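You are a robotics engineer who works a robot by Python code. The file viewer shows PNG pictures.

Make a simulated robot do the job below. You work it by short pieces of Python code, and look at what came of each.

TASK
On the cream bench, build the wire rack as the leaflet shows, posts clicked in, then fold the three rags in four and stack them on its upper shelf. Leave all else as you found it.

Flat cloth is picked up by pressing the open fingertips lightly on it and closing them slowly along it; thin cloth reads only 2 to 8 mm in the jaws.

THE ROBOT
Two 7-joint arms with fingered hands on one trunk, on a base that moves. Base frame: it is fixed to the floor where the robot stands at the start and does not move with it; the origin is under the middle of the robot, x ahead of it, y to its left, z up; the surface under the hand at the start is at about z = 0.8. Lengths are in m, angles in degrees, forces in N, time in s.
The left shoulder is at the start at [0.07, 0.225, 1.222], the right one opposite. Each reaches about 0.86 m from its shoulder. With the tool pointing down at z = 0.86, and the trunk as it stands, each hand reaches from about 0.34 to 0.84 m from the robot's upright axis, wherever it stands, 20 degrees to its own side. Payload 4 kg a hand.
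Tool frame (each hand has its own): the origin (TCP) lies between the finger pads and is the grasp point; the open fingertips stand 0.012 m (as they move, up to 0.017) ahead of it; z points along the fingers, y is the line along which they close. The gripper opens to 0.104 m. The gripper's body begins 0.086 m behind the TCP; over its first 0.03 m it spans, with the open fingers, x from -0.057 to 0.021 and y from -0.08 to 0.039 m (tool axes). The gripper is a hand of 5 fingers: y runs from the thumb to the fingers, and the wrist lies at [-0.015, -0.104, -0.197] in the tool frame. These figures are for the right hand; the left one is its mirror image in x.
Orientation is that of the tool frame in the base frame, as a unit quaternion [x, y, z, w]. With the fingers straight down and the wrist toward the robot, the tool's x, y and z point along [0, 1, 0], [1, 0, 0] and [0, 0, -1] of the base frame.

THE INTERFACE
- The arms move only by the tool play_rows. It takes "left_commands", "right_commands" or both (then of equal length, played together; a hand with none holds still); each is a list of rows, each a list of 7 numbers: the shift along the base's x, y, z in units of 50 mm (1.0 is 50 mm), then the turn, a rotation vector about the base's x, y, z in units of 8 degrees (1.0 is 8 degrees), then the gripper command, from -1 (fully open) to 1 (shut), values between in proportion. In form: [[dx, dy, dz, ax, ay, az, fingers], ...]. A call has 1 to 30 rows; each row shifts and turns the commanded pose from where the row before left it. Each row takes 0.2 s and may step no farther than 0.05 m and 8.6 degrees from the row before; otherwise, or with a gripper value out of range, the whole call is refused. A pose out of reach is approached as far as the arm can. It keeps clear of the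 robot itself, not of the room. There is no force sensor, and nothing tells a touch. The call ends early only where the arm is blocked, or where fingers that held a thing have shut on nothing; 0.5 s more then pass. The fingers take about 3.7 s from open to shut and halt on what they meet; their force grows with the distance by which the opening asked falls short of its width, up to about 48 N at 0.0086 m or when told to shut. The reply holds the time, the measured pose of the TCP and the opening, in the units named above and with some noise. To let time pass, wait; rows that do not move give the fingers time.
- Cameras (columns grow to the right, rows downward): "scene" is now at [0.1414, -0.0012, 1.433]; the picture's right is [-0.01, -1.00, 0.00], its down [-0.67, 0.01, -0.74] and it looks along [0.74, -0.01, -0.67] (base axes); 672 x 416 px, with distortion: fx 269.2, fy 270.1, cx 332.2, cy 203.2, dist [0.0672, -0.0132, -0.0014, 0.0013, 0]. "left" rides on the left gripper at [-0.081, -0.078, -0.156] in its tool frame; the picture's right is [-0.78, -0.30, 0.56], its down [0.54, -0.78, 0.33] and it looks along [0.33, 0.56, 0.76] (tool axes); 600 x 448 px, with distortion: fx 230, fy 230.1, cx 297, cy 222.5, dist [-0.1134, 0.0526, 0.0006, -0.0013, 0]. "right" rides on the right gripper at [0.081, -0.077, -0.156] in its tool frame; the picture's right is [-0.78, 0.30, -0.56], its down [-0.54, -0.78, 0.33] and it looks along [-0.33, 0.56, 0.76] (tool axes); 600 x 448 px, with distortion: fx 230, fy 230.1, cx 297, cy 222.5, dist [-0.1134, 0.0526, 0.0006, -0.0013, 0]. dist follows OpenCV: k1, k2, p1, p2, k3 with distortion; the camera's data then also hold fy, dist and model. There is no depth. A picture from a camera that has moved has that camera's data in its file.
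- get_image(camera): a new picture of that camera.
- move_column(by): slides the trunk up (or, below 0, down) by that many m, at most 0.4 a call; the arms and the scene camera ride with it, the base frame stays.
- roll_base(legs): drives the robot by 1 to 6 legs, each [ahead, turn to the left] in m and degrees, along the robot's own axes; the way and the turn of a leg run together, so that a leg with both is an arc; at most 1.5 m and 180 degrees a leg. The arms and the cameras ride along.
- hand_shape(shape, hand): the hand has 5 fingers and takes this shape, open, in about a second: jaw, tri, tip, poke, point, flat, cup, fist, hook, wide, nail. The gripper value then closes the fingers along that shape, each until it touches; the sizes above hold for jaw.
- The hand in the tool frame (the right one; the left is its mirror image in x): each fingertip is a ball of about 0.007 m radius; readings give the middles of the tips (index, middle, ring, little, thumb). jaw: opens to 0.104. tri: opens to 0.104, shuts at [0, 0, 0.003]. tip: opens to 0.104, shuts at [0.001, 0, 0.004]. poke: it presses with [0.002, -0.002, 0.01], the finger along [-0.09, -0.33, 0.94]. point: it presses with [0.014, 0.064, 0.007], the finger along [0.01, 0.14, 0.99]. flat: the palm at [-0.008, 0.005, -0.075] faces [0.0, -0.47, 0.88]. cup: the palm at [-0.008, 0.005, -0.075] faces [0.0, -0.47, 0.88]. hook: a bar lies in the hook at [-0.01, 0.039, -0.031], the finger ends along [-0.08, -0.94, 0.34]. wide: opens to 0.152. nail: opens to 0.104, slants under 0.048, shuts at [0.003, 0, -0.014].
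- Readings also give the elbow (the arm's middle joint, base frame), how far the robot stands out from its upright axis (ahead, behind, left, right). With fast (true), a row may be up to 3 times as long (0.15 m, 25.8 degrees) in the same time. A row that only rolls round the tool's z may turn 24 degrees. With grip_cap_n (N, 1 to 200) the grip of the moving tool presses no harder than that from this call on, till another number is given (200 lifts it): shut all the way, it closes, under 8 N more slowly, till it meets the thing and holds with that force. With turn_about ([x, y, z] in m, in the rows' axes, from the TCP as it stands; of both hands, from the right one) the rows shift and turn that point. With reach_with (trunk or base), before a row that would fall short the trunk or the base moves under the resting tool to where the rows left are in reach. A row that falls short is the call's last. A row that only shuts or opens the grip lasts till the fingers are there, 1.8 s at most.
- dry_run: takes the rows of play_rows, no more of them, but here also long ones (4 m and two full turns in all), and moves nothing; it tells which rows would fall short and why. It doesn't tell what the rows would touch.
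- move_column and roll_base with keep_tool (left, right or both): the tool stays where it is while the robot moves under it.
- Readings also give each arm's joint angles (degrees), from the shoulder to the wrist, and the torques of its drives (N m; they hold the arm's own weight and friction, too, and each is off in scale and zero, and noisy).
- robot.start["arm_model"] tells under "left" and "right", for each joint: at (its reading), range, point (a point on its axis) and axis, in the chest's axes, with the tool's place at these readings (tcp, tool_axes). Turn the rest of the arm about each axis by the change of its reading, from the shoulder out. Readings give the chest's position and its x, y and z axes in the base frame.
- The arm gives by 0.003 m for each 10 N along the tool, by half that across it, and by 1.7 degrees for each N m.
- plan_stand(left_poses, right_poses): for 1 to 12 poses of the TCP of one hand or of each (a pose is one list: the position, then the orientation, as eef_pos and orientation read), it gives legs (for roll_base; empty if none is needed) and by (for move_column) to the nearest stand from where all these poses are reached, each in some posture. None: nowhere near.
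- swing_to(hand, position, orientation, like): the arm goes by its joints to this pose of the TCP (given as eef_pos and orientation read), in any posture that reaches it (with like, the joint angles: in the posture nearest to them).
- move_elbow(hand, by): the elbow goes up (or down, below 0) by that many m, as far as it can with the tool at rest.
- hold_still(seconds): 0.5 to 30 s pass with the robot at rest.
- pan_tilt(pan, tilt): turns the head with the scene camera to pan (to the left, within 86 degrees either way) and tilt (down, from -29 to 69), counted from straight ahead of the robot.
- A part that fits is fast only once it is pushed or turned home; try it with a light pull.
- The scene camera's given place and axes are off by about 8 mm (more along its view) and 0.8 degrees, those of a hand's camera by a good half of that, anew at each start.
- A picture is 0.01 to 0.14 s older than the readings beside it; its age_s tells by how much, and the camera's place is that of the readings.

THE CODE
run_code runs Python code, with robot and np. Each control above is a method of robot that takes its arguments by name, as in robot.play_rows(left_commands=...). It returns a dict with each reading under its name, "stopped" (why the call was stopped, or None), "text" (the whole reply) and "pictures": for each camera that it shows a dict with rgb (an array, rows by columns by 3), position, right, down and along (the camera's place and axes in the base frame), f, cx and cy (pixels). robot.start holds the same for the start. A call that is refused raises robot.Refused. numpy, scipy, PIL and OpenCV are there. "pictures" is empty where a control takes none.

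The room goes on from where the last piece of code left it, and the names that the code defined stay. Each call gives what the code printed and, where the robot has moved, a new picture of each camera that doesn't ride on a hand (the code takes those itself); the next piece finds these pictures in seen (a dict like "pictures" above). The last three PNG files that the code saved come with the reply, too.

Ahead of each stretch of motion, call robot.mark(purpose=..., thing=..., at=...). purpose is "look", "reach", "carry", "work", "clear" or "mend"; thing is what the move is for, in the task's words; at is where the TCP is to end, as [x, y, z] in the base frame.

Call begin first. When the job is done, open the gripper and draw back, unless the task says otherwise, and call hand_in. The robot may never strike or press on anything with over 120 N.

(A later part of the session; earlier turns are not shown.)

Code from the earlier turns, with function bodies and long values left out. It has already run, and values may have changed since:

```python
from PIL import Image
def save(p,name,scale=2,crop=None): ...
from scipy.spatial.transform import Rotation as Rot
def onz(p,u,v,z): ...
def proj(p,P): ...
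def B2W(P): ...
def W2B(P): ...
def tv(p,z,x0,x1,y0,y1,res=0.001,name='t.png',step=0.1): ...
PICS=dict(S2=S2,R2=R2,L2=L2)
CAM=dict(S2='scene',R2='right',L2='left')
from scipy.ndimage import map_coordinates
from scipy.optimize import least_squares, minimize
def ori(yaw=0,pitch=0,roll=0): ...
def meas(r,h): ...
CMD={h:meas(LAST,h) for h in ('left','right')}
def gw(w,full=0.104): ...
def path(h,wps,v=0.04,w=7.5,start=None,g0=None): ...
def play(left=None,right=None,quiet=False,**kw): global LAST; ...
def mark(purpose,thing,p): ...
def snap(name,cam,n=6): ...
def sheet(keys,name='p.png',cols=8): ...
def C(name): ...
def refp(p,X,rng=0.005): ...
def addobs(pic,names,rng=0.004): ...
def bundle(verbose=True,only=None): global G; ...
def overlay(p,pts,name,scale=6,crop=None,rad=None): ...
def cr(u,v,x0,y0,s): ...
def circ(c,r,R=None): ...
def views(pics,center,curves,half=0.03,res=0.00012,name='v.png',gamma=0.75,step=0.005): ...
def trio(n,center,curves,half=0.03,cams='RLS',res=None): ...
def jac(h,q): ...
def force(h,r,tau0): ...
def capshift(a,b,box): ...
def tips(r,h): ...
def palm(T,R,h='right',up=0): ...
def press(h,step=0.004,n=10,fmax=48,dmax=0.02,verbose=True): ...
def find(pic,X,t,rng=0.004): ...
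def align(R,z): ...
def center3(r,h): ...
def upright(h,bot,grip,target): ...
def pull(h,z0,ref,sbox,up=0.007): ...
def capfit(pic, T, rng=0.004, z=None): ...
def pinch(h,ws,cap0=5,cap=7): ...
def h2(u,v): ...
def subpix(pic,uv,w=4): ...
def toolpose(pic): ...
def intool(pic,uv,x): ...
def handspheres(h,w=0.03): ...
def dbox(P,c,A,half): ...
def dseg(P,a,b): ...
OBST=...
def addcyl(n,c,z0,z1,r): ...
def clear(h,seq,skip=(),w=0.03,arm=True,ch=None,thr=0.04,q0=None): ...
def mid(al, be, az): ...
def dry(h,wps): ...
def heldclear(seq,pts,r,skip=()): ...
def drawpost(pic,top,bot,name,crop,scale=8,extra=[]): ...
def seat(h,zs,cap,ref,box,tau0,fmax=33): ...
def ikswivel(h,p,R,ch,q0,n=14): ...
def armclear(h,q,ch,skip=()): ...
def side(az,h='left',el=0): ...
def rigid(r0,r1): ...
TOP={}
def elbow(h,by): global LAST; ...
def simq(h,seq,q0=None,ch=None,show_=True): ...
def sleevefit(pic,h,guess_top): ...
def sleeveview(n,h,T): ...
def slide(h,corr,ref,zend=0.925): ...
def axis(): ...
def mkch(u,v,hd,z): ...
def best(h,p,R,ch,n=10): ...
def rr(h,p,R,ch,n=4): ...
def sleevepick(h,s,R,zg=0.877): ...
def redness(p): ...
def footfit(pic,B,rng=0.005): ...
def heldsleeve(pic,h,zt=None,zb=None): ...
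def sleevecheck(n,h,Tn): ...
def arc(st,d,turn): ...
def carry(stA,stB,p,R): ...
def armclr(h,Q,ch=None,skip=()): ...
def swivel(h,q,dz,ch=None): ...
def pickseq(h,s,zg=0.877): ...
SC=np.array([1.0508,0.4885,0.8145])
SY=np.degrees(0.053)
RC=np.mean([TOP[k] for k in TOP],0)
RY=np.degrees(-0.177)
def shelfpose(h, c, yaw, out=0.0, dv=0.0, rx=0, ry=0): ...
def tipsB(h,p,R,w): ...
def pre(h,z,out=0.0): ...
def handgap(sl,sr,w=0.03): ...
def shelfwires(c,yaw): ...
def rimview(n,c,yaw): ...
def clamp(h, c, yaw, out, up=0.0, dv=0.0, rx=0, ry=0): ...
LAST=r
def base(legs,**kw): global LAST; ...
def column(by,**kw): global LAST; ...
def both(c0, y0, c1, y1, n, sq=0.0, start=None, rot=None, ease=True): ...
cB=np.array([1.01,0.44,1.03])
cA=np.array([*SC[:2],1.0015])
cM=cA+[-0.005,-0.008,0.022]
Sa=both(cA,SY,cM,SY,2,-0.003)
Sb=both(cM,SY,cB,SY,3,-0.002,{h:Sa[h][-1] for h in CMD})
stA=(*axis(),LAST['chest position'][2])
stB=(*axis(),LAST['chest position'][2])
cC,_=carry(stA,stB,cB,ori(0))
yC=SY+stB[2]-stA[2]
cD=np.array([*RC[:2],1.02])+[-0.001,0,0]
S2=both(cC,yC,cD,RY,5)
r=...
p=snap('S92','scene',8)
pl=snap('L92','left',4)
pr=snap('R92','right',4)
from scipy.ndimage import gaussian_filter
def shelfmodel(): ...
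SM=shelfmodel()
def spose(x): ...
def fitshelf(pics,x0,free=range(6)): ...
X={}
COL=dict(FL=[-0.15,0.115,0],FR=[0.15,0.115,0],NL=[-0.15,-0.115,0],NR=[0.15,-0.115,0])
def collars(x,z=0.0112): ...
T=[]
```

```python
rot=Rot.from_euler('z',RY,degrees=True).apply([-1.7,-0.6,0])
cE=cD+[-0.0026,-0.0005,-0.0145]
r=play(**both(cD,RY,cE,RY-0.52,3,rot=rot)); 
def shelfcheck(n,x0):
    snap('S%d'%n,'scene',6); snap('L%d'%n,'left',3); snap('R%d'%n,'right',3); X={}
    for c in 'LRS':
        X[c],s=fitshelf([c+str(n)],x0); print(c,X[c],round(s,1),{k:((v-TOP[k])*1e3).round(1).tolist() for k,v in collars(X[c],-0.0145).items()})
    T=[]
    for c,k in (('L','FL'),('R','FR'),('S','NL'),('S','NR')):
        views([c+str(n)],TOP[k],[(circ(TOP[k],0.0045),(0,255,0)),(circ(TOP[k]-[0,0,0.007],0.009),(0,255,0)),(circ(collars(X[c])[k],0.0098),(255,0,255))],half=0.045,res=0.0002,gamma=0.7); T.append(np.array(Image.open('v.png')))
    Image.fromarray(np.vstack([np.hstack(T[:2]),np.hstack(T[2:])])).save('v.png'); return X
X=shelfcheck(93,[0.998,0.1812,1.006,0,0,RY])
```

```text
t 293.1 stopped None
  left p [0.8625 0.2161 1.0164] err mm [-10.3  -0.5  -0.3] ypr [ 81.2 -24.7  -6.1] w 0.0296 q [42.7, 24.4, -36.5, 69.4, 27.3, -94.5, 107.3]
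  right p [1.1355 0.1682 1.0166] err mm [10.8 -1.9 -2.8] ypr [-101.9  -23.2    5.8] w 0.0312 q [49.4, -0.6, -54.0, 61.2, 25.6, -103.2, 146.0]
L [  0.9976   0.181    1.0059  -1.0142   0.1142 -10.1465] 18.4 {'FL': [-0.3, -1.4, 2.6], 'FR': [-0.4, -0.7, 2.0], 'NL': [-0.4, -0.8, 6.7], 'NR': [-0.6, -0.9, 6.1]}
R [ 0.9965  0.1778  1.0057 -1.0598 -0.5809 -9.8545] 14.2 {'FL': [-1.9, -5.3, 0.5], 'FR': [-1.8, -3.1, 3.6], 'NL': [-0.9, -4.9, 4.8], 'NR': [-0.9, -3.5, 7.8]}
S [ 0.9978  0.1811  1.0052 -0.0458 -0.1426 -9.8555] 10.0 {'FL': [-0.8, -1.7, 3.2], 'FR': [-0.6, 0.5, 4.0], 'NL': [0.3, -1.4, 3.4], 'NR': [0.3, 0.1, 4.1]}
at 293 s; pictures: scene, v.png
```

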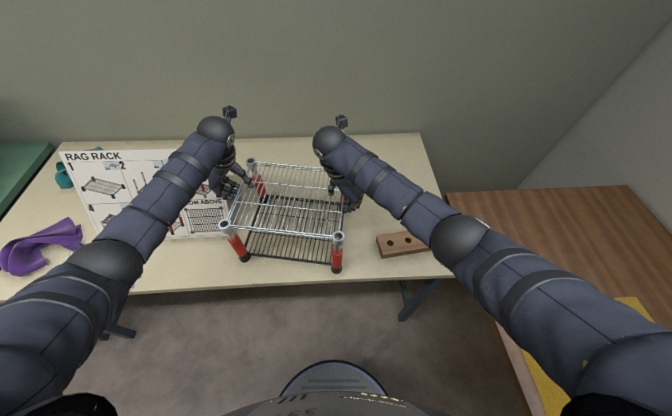

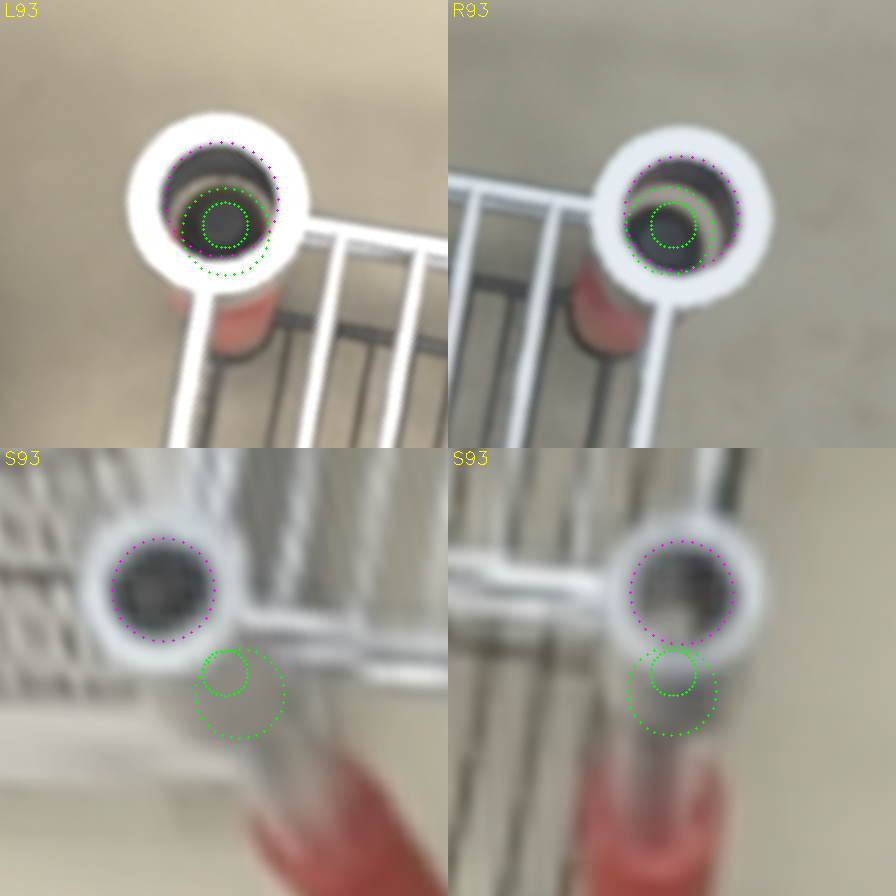

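```python
rot=Rot.from_euler('z',RY,degrees=True).apply([0.4,0,0])
cF=cE+[0.0003,0.0006,-0.022]; TAU={h:np.array(LAST[h+'_joint torques']) for h in CMD}
r=play(**both(cE,RY,cF,RY,5,rot=rot,ease=False)); ez=[(meas(r,h)[0]-CMD[h][0])[2] for h in CMD]
snap('L94','left',2); x,s=fitshelf(['L94'],[0.998,0.1815,0.984,-0.5,0,RY]); print(x,s,[force(h,r,TAU[h]).round(1) for h in CMD])
if not r['stopped'] and max(ez)<0.002 and abs(x[2]-0.984)<0.003 and abs(x[3])<1.8:
    cG=cF+[0,0,-0.0345]
    r=play(**both(cF,RY,cG,RY,5)); print([force(h,r,TAU[h]).round(1) for h in CMD])
X=shelfcheck(95,[0.998,0.1815,0.9505,0,0,RY]); save(C('S95'),'s.png',5,(180,110,420,300))
```

```text
t 294.6 stopped None
  left p [0.8619 0.2173 0.9955] err mm [-11.2   0.2   0.7] ypr [ 81.2 -24.7  -6.1] w 0.0296 q [42.0, 23.4, -36.9, 66.3, 26.4, -91.3, 106.9]
  right p [1.1353 0.1682 0.9951] err mm [10.3 -2.3 -2.4] ypr [-102.   -23.4    5.8] w 0.0319 q [48.2, -1.2, -54.3, 58.3, 24.7, -99.8, 145.6]
[  0.997    0.182    0.9851  -2.8191   0.1533 -10.322 ] 17.925315301680143 [array([-0.8,  1.1,  0.6]), array([-0.9, -1.4,  1.5])]
L [ 0.9966  0.1883  0.9482  1.9569  3.5054 -9.5745] 5.7 {'FL': [-3.0, 5.4, -40.1], 'FR': [-3.1, 9.1, -58.5], 'NL': [-1.2, 5.7, -48.0], 'NR': [-1.5, 8.7, -66.3]}
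R [  0.9998   0.1836   0.9501   0.9945  -2.0572 -10.3939] 4.9 {'FL': [3.1, 2.1, -54.8], 'FR': [2.6, 1.6, -44.0], 'NL': [2.2, 2.9, -58.8], 'NR': [1.5, 1.6, -48.0]}
S [  0.9694   0.1867   0.9849  -2.3515  -0.2577 -10.018 ] 6.0 {'FL': [-28.8, 3.6, -22.0], 'FR': [-28.8, 4.9, -20.7], 'NL': [-28.3, 4.2, -12.6], 'NR': [-28.5, 4.8, -11.2]}
at 295 s; pictures: scene, v.png, s.png
```

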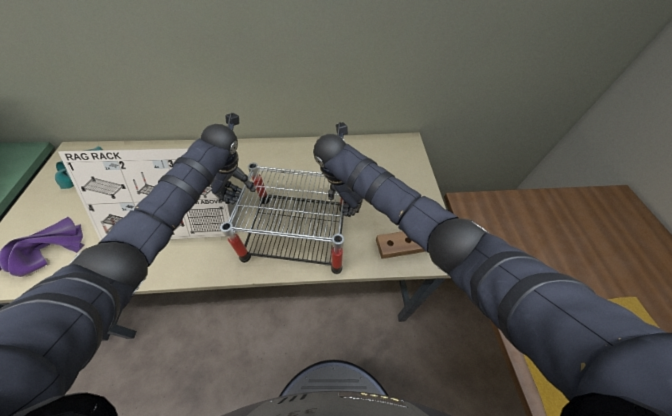

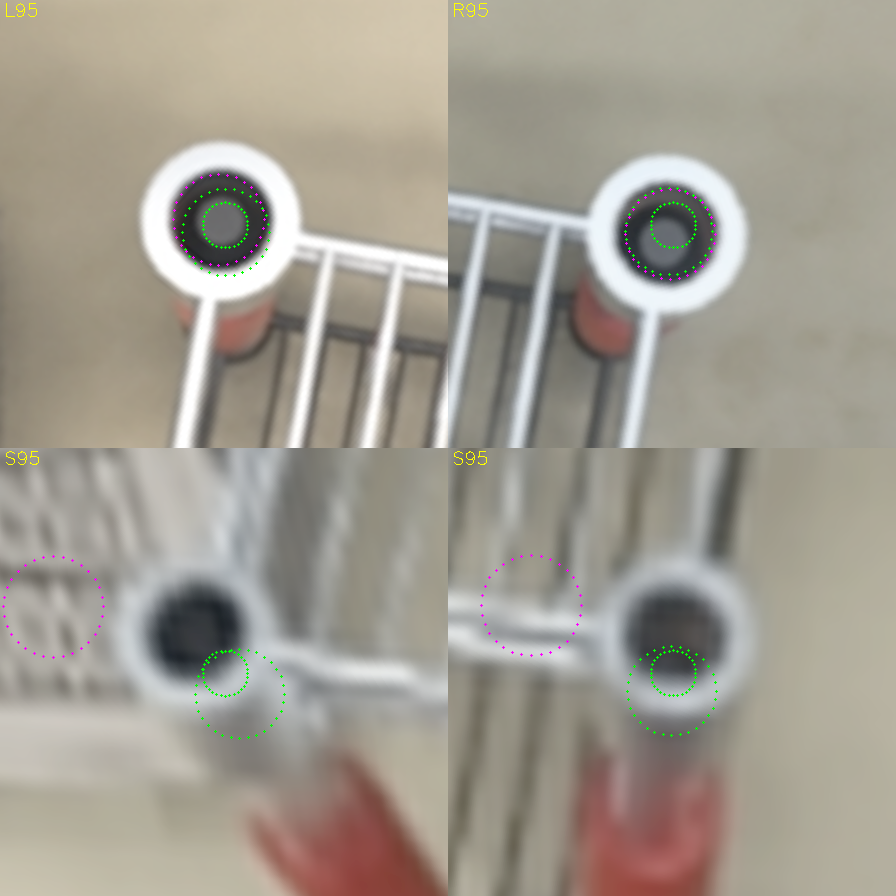

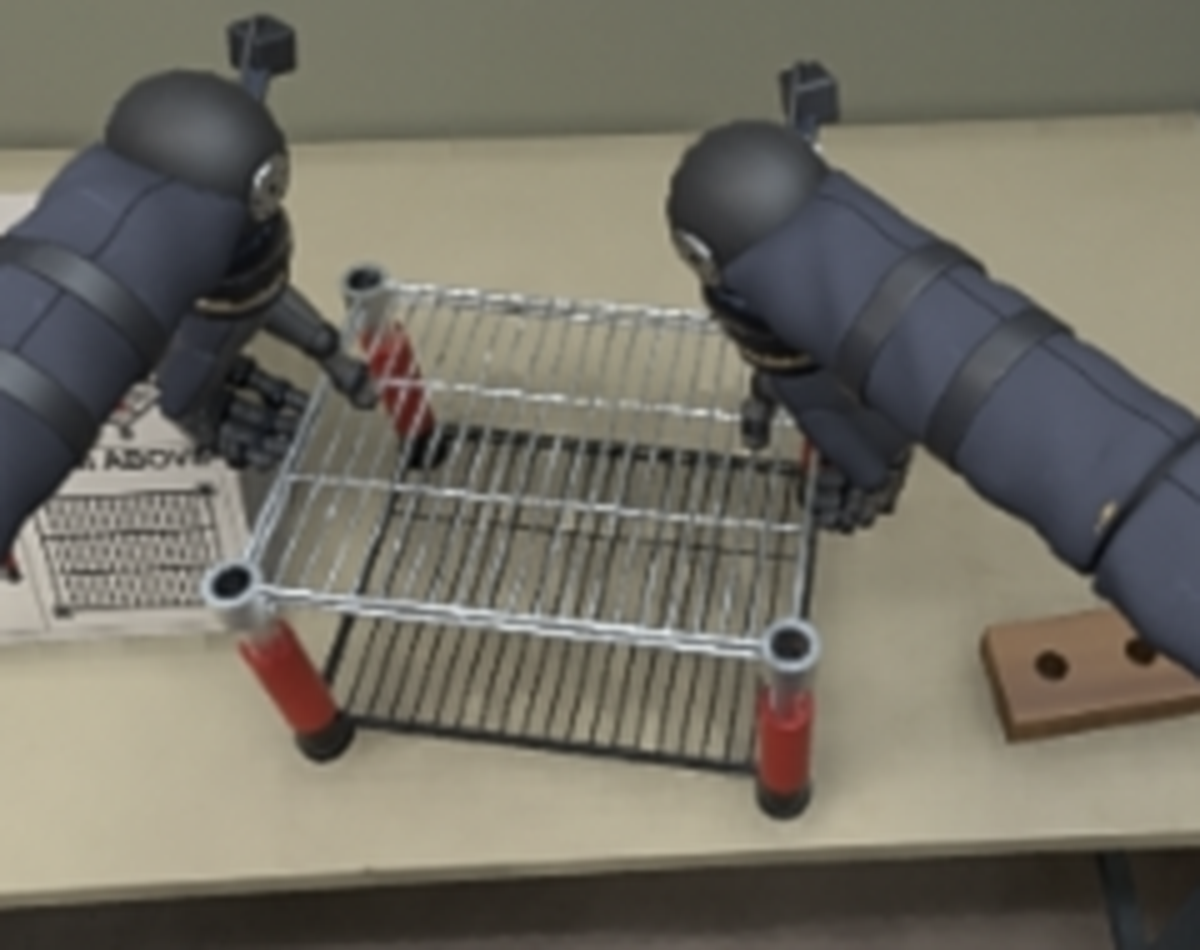

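```python
rot=Rot.from_euler('z',RY,degrees=True).apply([2.2,0,0])
cG=cF+[0,0,-0.008]
r=play(**both(cF,RY,cG,RY,4,rot=rot,ease=False)); print([force(h,r,TAU[h]).round(1) for h in CMD])
X=shelfcheck(96,[0.9972,0.1815,0.977,-1.2,0,RY]); save(C('S96'),'s.png',5,(180,110,420,300))
```

```text
t 295.9 stopped None
  left p [0.8623 0.2171 0.9872] err mm [-10.7   0.4  -0.1] ypr [ 80.2 -24.5  -8.6] w 0.0285 q [40.0, 23.9, -36.7, 67.8, 25.3, -88.5, 108.0]
  right p [1.1355 0.1675 0.9869] err mm [10.6 -2.6 -3. ] ypr [-101.   -23.3    8.4] w 0.0312 q [46.9, -0.8, -55.3, 59.6, 22.7, -98.1, 147.2]
[array([ 0.5, -0.7,  1.3]), array([-1. , -1. ,  0.1])]
L [  0.9974   0.1822   0.9763  -0.5546   0.2069 -10.5491] 17.8 {'FL': [0.4, 0.8, -25.8], 'FR': [-0.1, -0.6, -26.9], 'NL': [-1.2, 1.6, -23.6], 'NR': [-1.9, -0.5, -24.7]}
R [  0.9967   0.1791   0.9761  -0.6101  -0.4487 -10.3136] 14.8 {'FL': [-0.7, -2.8, -27.8], 'FR': [-1.0, -3.0, -25.5], 'NL': [-1.4, -2.2, -25.4], 'NR': [-1.8, -3.1, -23.0]}
S [  0.9981   0.1818   0.9758   0.2054  -0.1583 -10.4665] 10.9 {'FL': [1.0, 0.4, -25.7], 'FR': [0.6, -0.6, -24.8], 'NL': [-0.3, 1.2, -26.5], 'NR': [-0.9, -0.5, -25.7]}
at 296 s; pictures: scene, v.png, s.png
```

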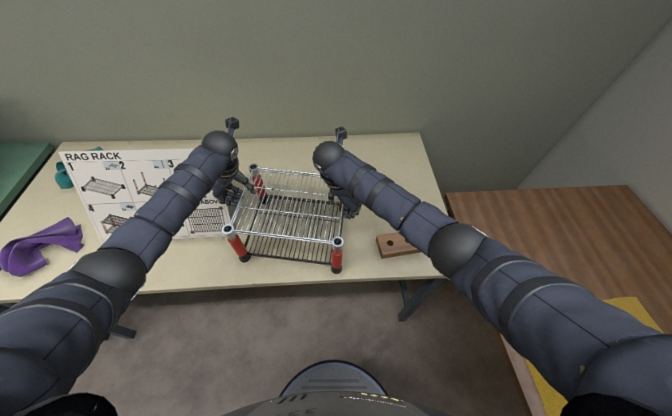

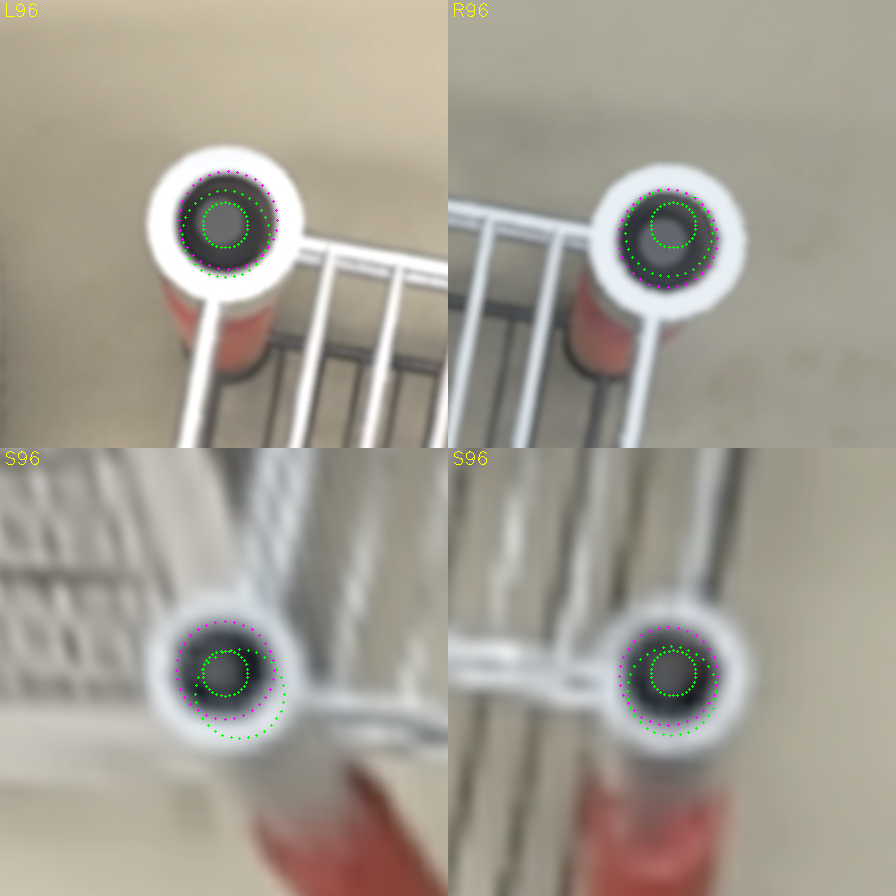

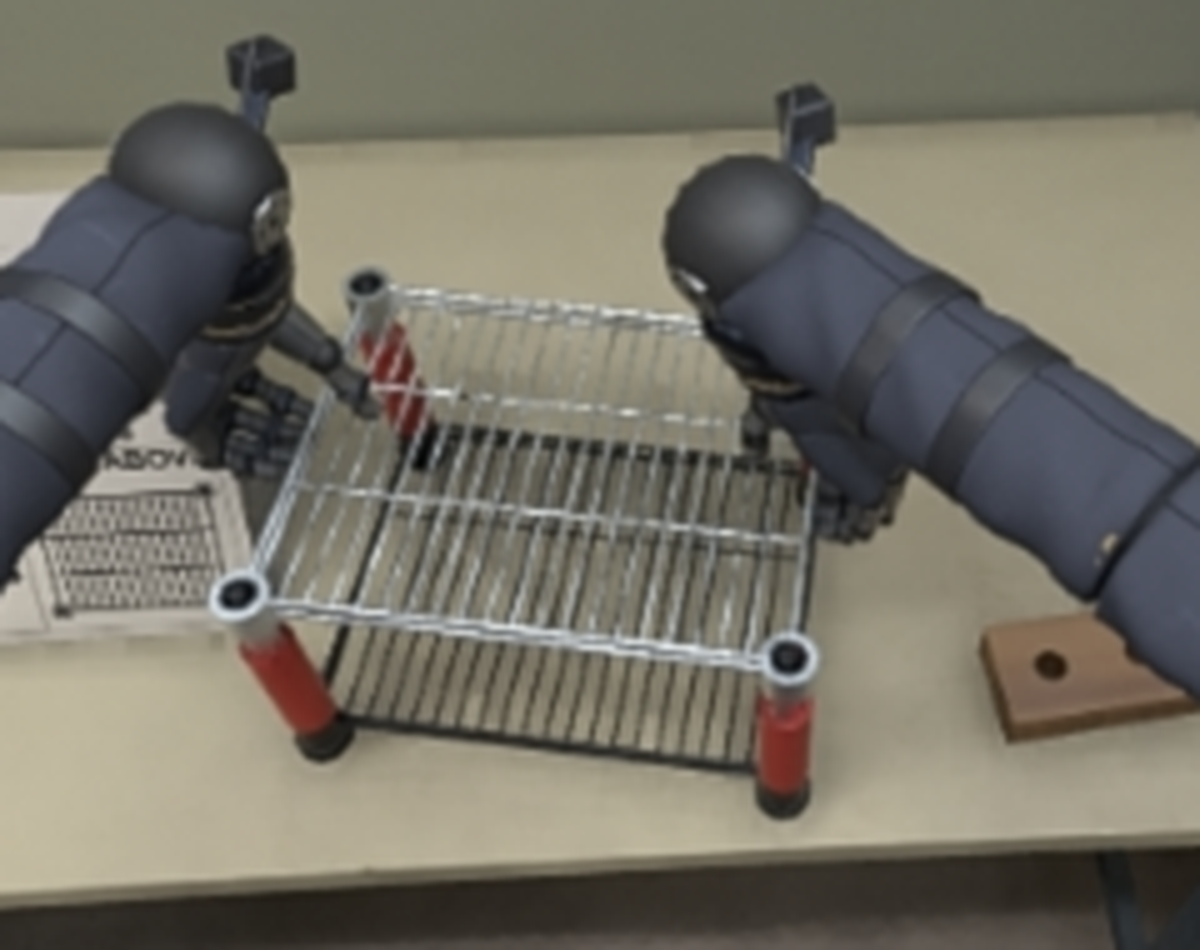

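```python
cH=cG+[0,0,-0.030]
r=play(**both(cG,RY,cH,RY,6)); print([force(h,r,TAU[h]).round(1) for h in CMD])
X=shelfcheck(97,[0.9975,0.1818,0.950,-0.4,0,-10.45]); save(C('S97'),'s.png',5,(180,110,420,300))
```

```text
t 297.6 stopped None
  left p [0.8622 0.2166 0.9588] err mm [-10.8  -0.1   1.5] ypr [ 80.1 -24.5  -8.8] w 0.03 q [39.2, 22.5, -37.3, 63.3, 24.2, -84.0, 107.5]
  right p [1.1359 0.1669 0.9584] err mm [10.9 -3.1 -1.5] ypr [-101.   -23.3    8.7] w 0.0296 q [47.7, -0.9, -60.4, 54.5, 26.1, -92.4, 148.8]
[array([0.5, 0.1, 3.2]), array([-1.4, -0.2,  2.5])]
L [  0.9973   0.1816   0.9483  -0.3659   0.2978 -10.4499] 17.7 {'FL': [0.1, 0.1, -53.2], 'FR': [-0.3, -0.8, -54.7], 'NL': [-1.2, 0.8, -51.7], 'NR': [-1.7, -0.8, -53.3]}
R [  0.9966   0.1785   0.9483  -0.4585  -0.435  -10.2689] 14.5 {'FL': [-0.9, -3.5, -55.3], 'FR': [-1.1, -3.4, -53.0], 'NL': [-1.5, -2.8, -53.4], 'NR': [-1.9, -3.5, -51.2]}
S [  0.998    0.181    0.9483   0.5881  -0.5474 -10.3859] 9.4 {'FL': [0.9, -0.4, -53.4], 'FR': [0.6, -1.0, -50.5], 'NL': [-0.1, 0.3, -55.8], 'NR': [-0.6, -1.0, -52.9]}
at 298 s; pictures: scene, v.png, s.png
```

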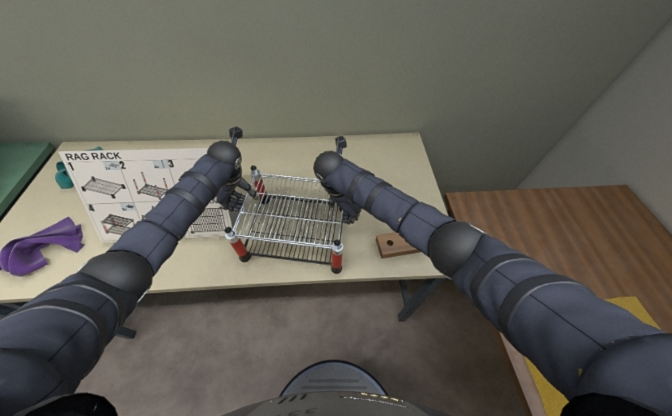

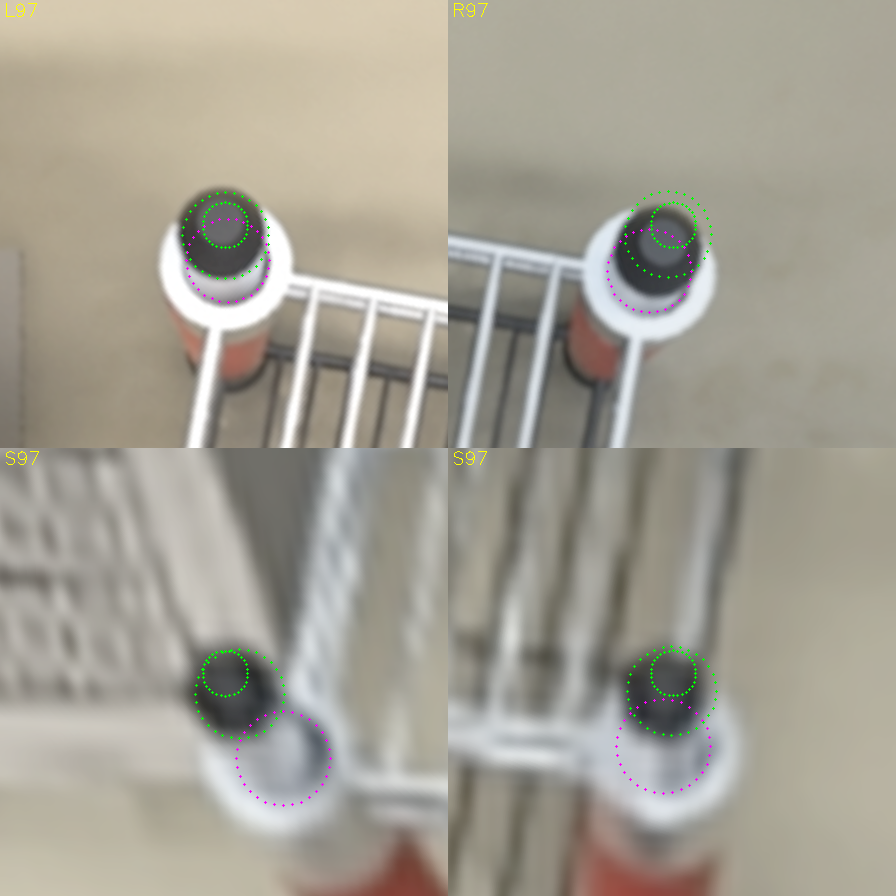

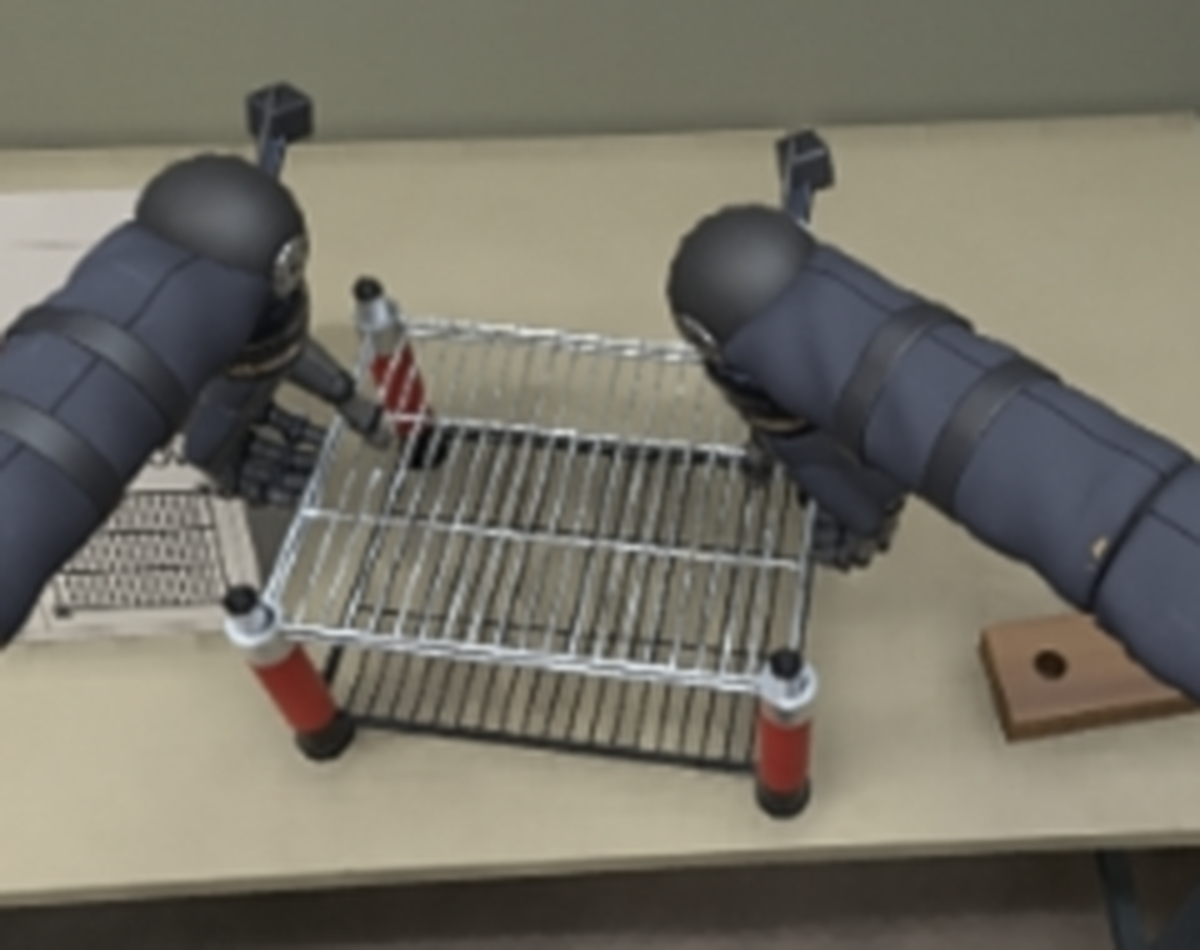

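```python
RACK=np.array([0.9975,0.1815,0.9465]); RKY=-10.4
ex=Rot.from_euler('z',RKY,degrees=True).apply([1,0,0])
Ar=Rot.from_euler('z',RKY,degrees=True).as_matrix()
OBST['rack']=lambda P:dbox(P,np.array([*RACK[:2],0.879]),Ar,np.array([0.152,0.117,0.079]))
S={}
for h,sg in (('left',-1),('right',1)):
    p0,R0=CMD[h]; p1=p0+ex*sg*0.024
    pe=np.array([0.87,0.02,1.13]) if h=='left' else np.array([1.35,0.0,1.13]); Re=ori(-3+10*sg,20)
    Rm=Rot.from_rotvec((Re*R0.inv()).as_rotvec()*0.15)*R0
    S[h]=path(h,[dict(p=p1,n=3),dict(p=p1+[0,0,0.035],n=1),dict(p=p1+[0.02,-0.02,0.085],R=Rm,n=2),dict(p=pe,R=Re,g=gw(0.05),n=12)])
    Q=simq(h,S[h]); armclr(h,Q); clear(h,S[h][3:],arm=False,w=0.04)
print(handgap(S['left'],S['right']).min(),len(S['left']),len(S['right']))
```

```text
q end [ 15.  77. -51. 140.  -2. -51.  77.] max step 7.0 min margin 4.0 joint 4 err 0.0 elbow [ 0.55 -0.28  1.35]
arm clearance {}
clearance (m,row,sphere of 84): {'leaflet': (0.035, 0, 3), 'rack': (0.0216, 0, 17)} q end 
q end [ 53.  78. -91. 140.  -6. -54.  88.] max step 9.0 min margin 4.0 joint 4 err 0.0 elbow [ 1.64 -0.3   1.38]
arm clearance {}
clearance (m,row,sphere of 84): {'rack': (0.0228, 0, 17)} q end 
0.148 19 20
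at 298 s; pictures: none, as the robot has not moved
```

```python
for h,sg in (('left',-1),('right',1)):
    p0,R0=CMD[h]; p1=p0+ex*sg*0.024
    pe=np.array([0.89,0.15,1.10]) if h=='left' else np.array([1.33,0.13,1.10]); Re=ori(-3+5*sg,30)
    Rm=Rot.from_rotvec((Re*R0.inv()).as_rotvec()*0.12)*R0
    S[h]=path(h,[dict(p=p1,n=3),dict(p=p1+[0,0,0.035],n=1),dict(p=p1+[0.02,-0.01,0.085],R=Rm,n=2),dict(p=pe,R=Re,g=gw(0.05),n=13)])
    Q=simq(h,S[h]); armclr(h,Q); clear(h,S[h][3:],arm=False,w=0.04)
mark('clear','upper shelf',S['left'][-1][0])
r=play(**{h:S[h][:3] for h in S})
snap('L98','left',3); print(fitshelf(['L98'],[0.9975,0.1818,0.9483,-0.4,0.2,-10.45]))
r=play(**{h:S[h][3:] for h in S})
p=snap('S98','scene',8); save(p,'s.png',3,(0,100,460,330)); save(snap('L99','left',3),'l.png',2)
```

```text
q end [ 28.  57. -58. 117. -12. -48.  79.] max step 8.0 min margin 22.0 joint 6 err 0.0 elbow [ 0.61 -0.22  1.27]
arm clearance {}
clearance (m,row,sphere of 84): {'leaflet': (0.035, 0, 3), 'rack': (0.0216, 0, 17)} q end 
q end [ 60.  58. -96. 117. -16. -56. 100.] max step 8.0 min margin 10.0 joint 6 err 0.0 elbow [ 1.6  -0.21  1.34]
arm clearance {}
clearance (m,row,sphere of 84): {'rack': (0.0228, 0, 17)} q end 
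t 299.4 stopped None
  left p [0.8501 0.2189 0.9576] err mm [ 0.7 -2.1  0.3] ypr [ 79.8 -25.8  -8.8] w 0.0296 q [39.7, 24.0, -37.6, 61.9, 27.0, -82.2, 105.9]
  right p [1.1491 0.1637 0.9598] err mm [ 0.6 -2.  -0.1] ypr [-100.9  -24.6    8.6] w 0.0312 q [46.2, 2.4, -59.4, 59.1, 26.5, -92.7, 148.5]
(array([  0.9974,   0.1816,   0.9483,  -0.2598,   0.2774, -10.4167]), np.float64(16.82125689362419))
t 303.4 stopped None
  left p [0.8916 0.148  1.0998] err mm [ 1.6 -2.  -0.2] ypr [-7.8 30.   0.1] w 0.049 q [29.0, 57.7, -59.4, 117.3, -12.8, -49.0, 79.6]
  right p [1.3307 0.1277 1.0994] err mm [ 0.7 -2.3 -0.6] ypr [ 2.4 29.8 -0.3] w 0.049 q [59.8, 58.8, -96.8, 117.4, -15.9, -55.6, 99.5]
at 303 s; pictures: scene, s.png, l.png
```

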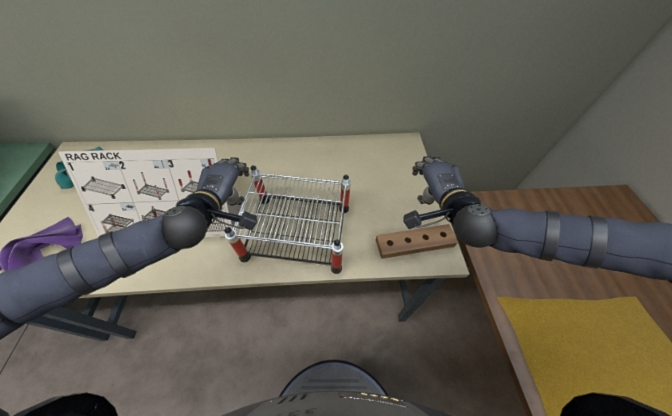

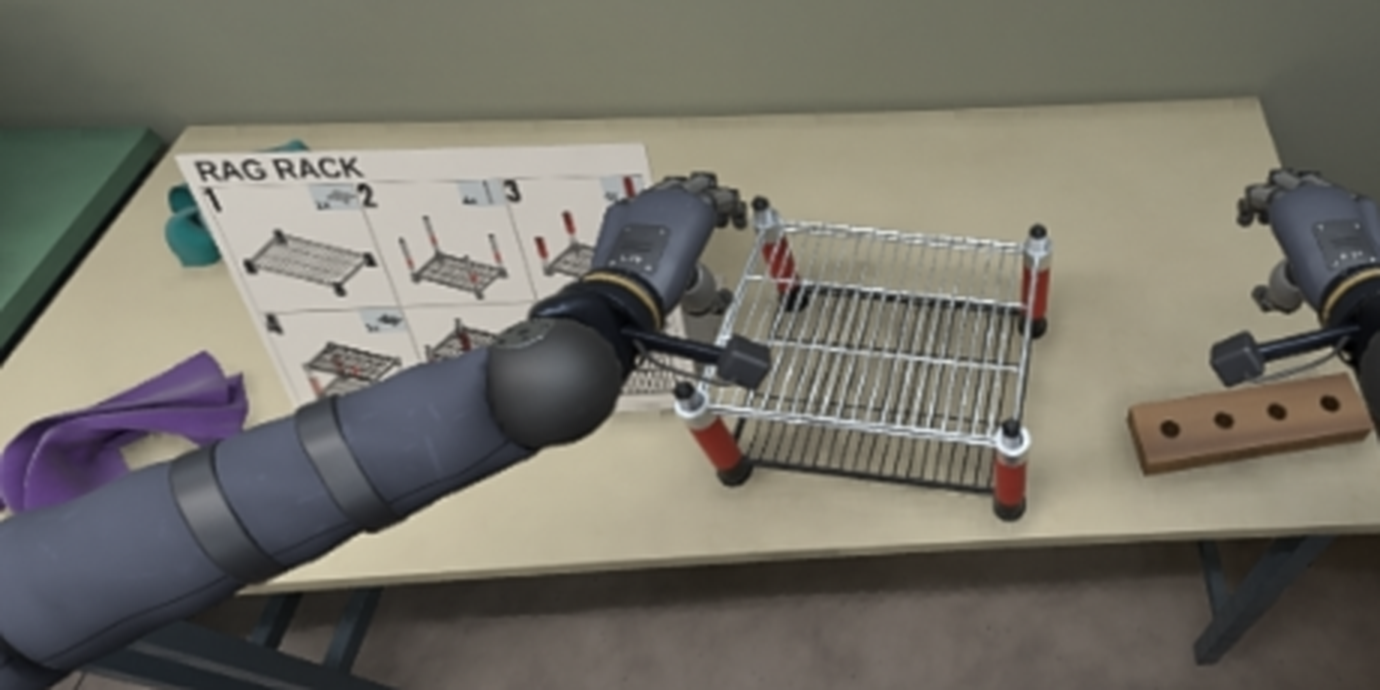

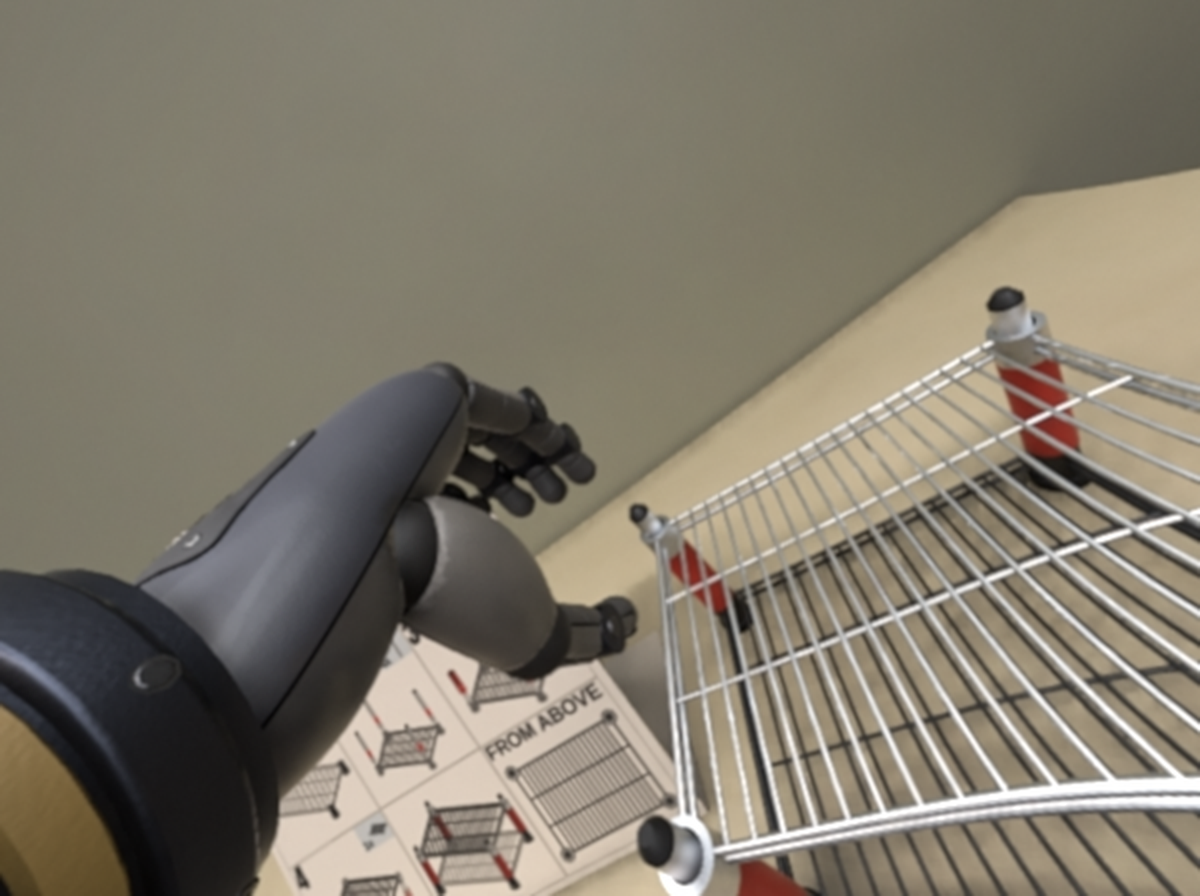

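```python
print([ (k,CAM[k]) for k in PICS][:30])
a=tv(C('L85'),0.83,0.33,0.68,0.33,0.68,0.0005,'a.png',0.05)
b=tv(C('L92'),0.82,0.0,0.4,0.0,0.35,0.0005,'a.png',0.05)
Image.fromarray(np.hstack([a[:699],b[:699]])).save('a.png')
for n in ('S97',):
    for uv in [(133,334),(106,341),(402,320)]: print(uv,W2B(onz(C(n),*uv,0.0)))
k0=[k for k in PICS if CAM[k]=='scene'][:3]; print(k0,[W2B(C(k)['position']) for k in k0])
save(C(k0[0]),'s.png',2.2)
```

```text
[('S2', 'scene'), ('R2', 'right'), ('L2', 'left'), ('S0', 'scene'), ('R0', 'right'), ('L0', 'left'), ('S1', 'scene'), ('R3', 'right'), ('R4', 'right'), ('R5', 'right'), ('S5', 'scene'), ('R6', 'right'), ('S6', 'scene'), ('R7', 'right'), ('R8', 'right'), ('L8', 'left'), ('S8', 'scene'), ('R9', 'right'), ('L9', 'left'), ('S9', 'scene'), ('L10', 'left'), ('S10', 'scene'), ('R10', 'right'), ('R11', 'right'), ('L11', 'left'), ('S11', 'scene'), ('R12', 'right'), ('L12', 'left'), ('S12', 'scene'), ('L13', 'left')]
(133, 334) [0.0394 0.056  0.    ]
(106, 341) [-0.0853  0.0323  0.    ]
(402, 320) [1.5003 0.0414 0.    ]
['S2', 'S0', 'S1'] [array([ 1.0704, -0.2092,  1.6163]), array([ 0.0118, -0.1558,  1.4352]), array([ 0.0429, -0.2545,  1.4308])]
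at 303 s; pictures: a.png, s.png
```

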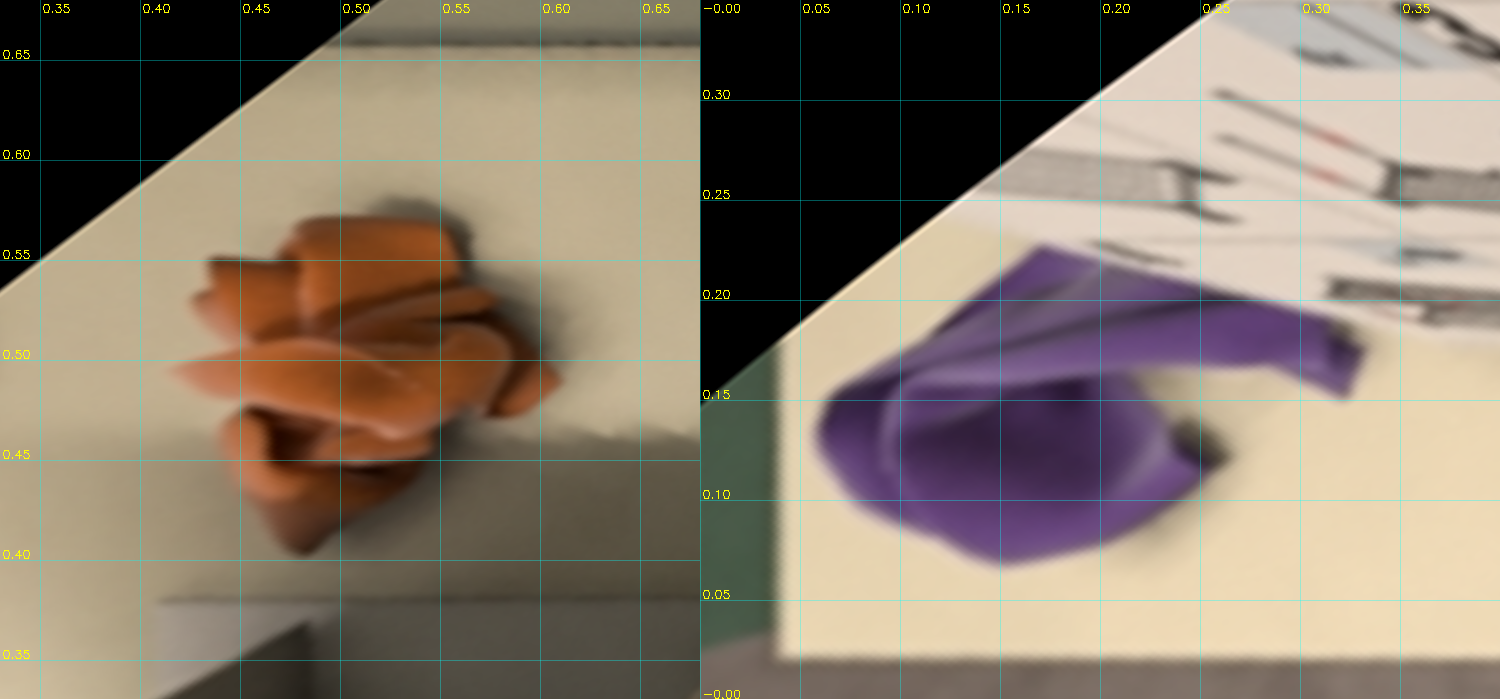

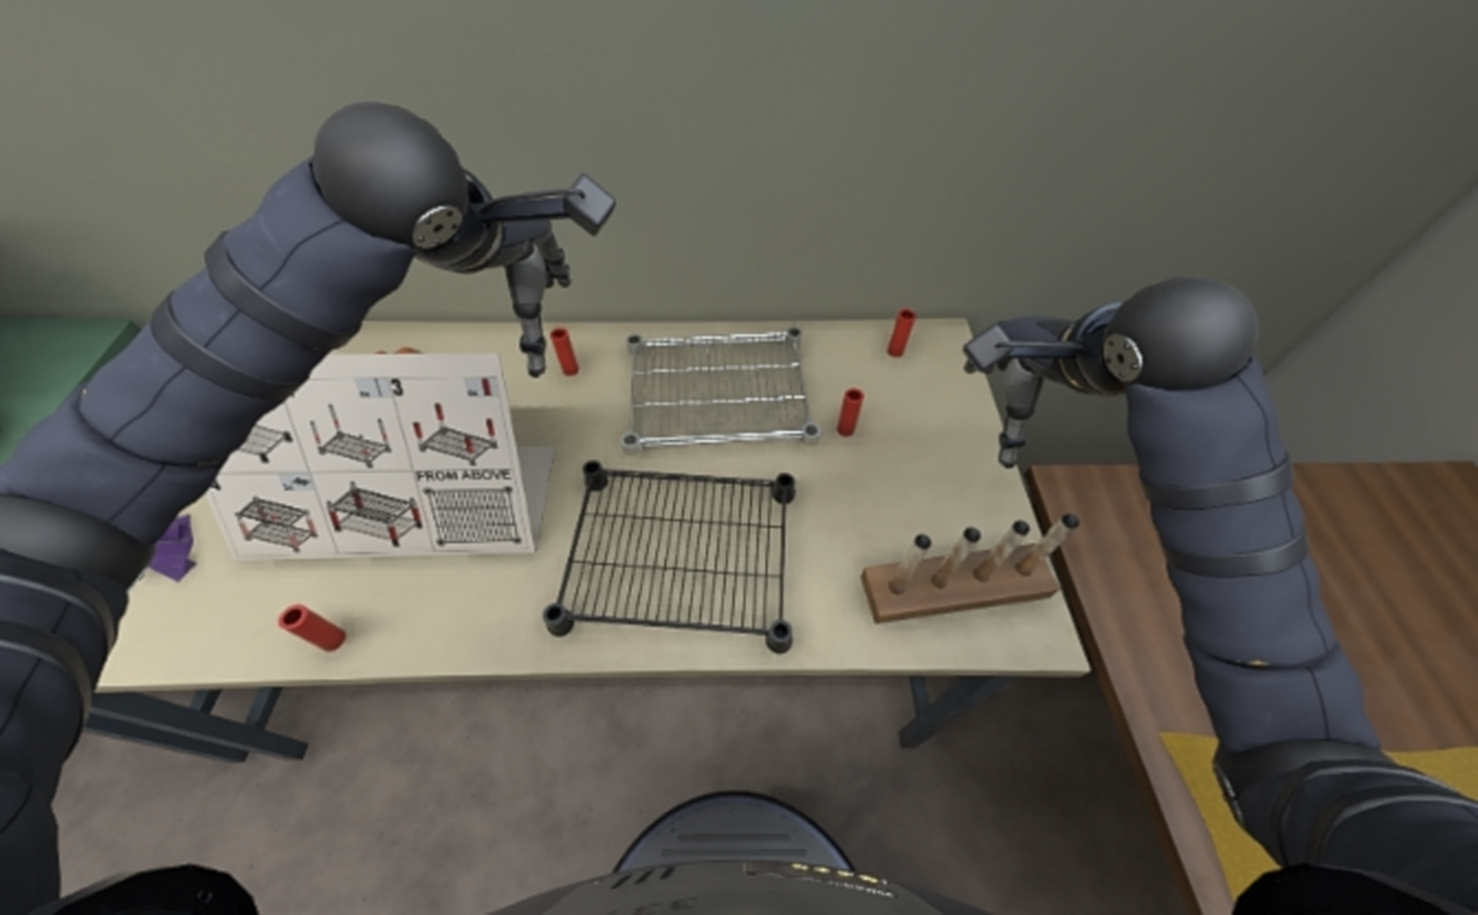

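```python
save(C('S0'),'s.png',2.2); save(C('S1'),'a.png',2.2)
a=tv(C('S0'),0.815,-0.05,0.70,-0.02,0.68,0.0007,'b.png',0.1)
```

```text
at 303 s; pictures: s.png, a.png, b.png
```

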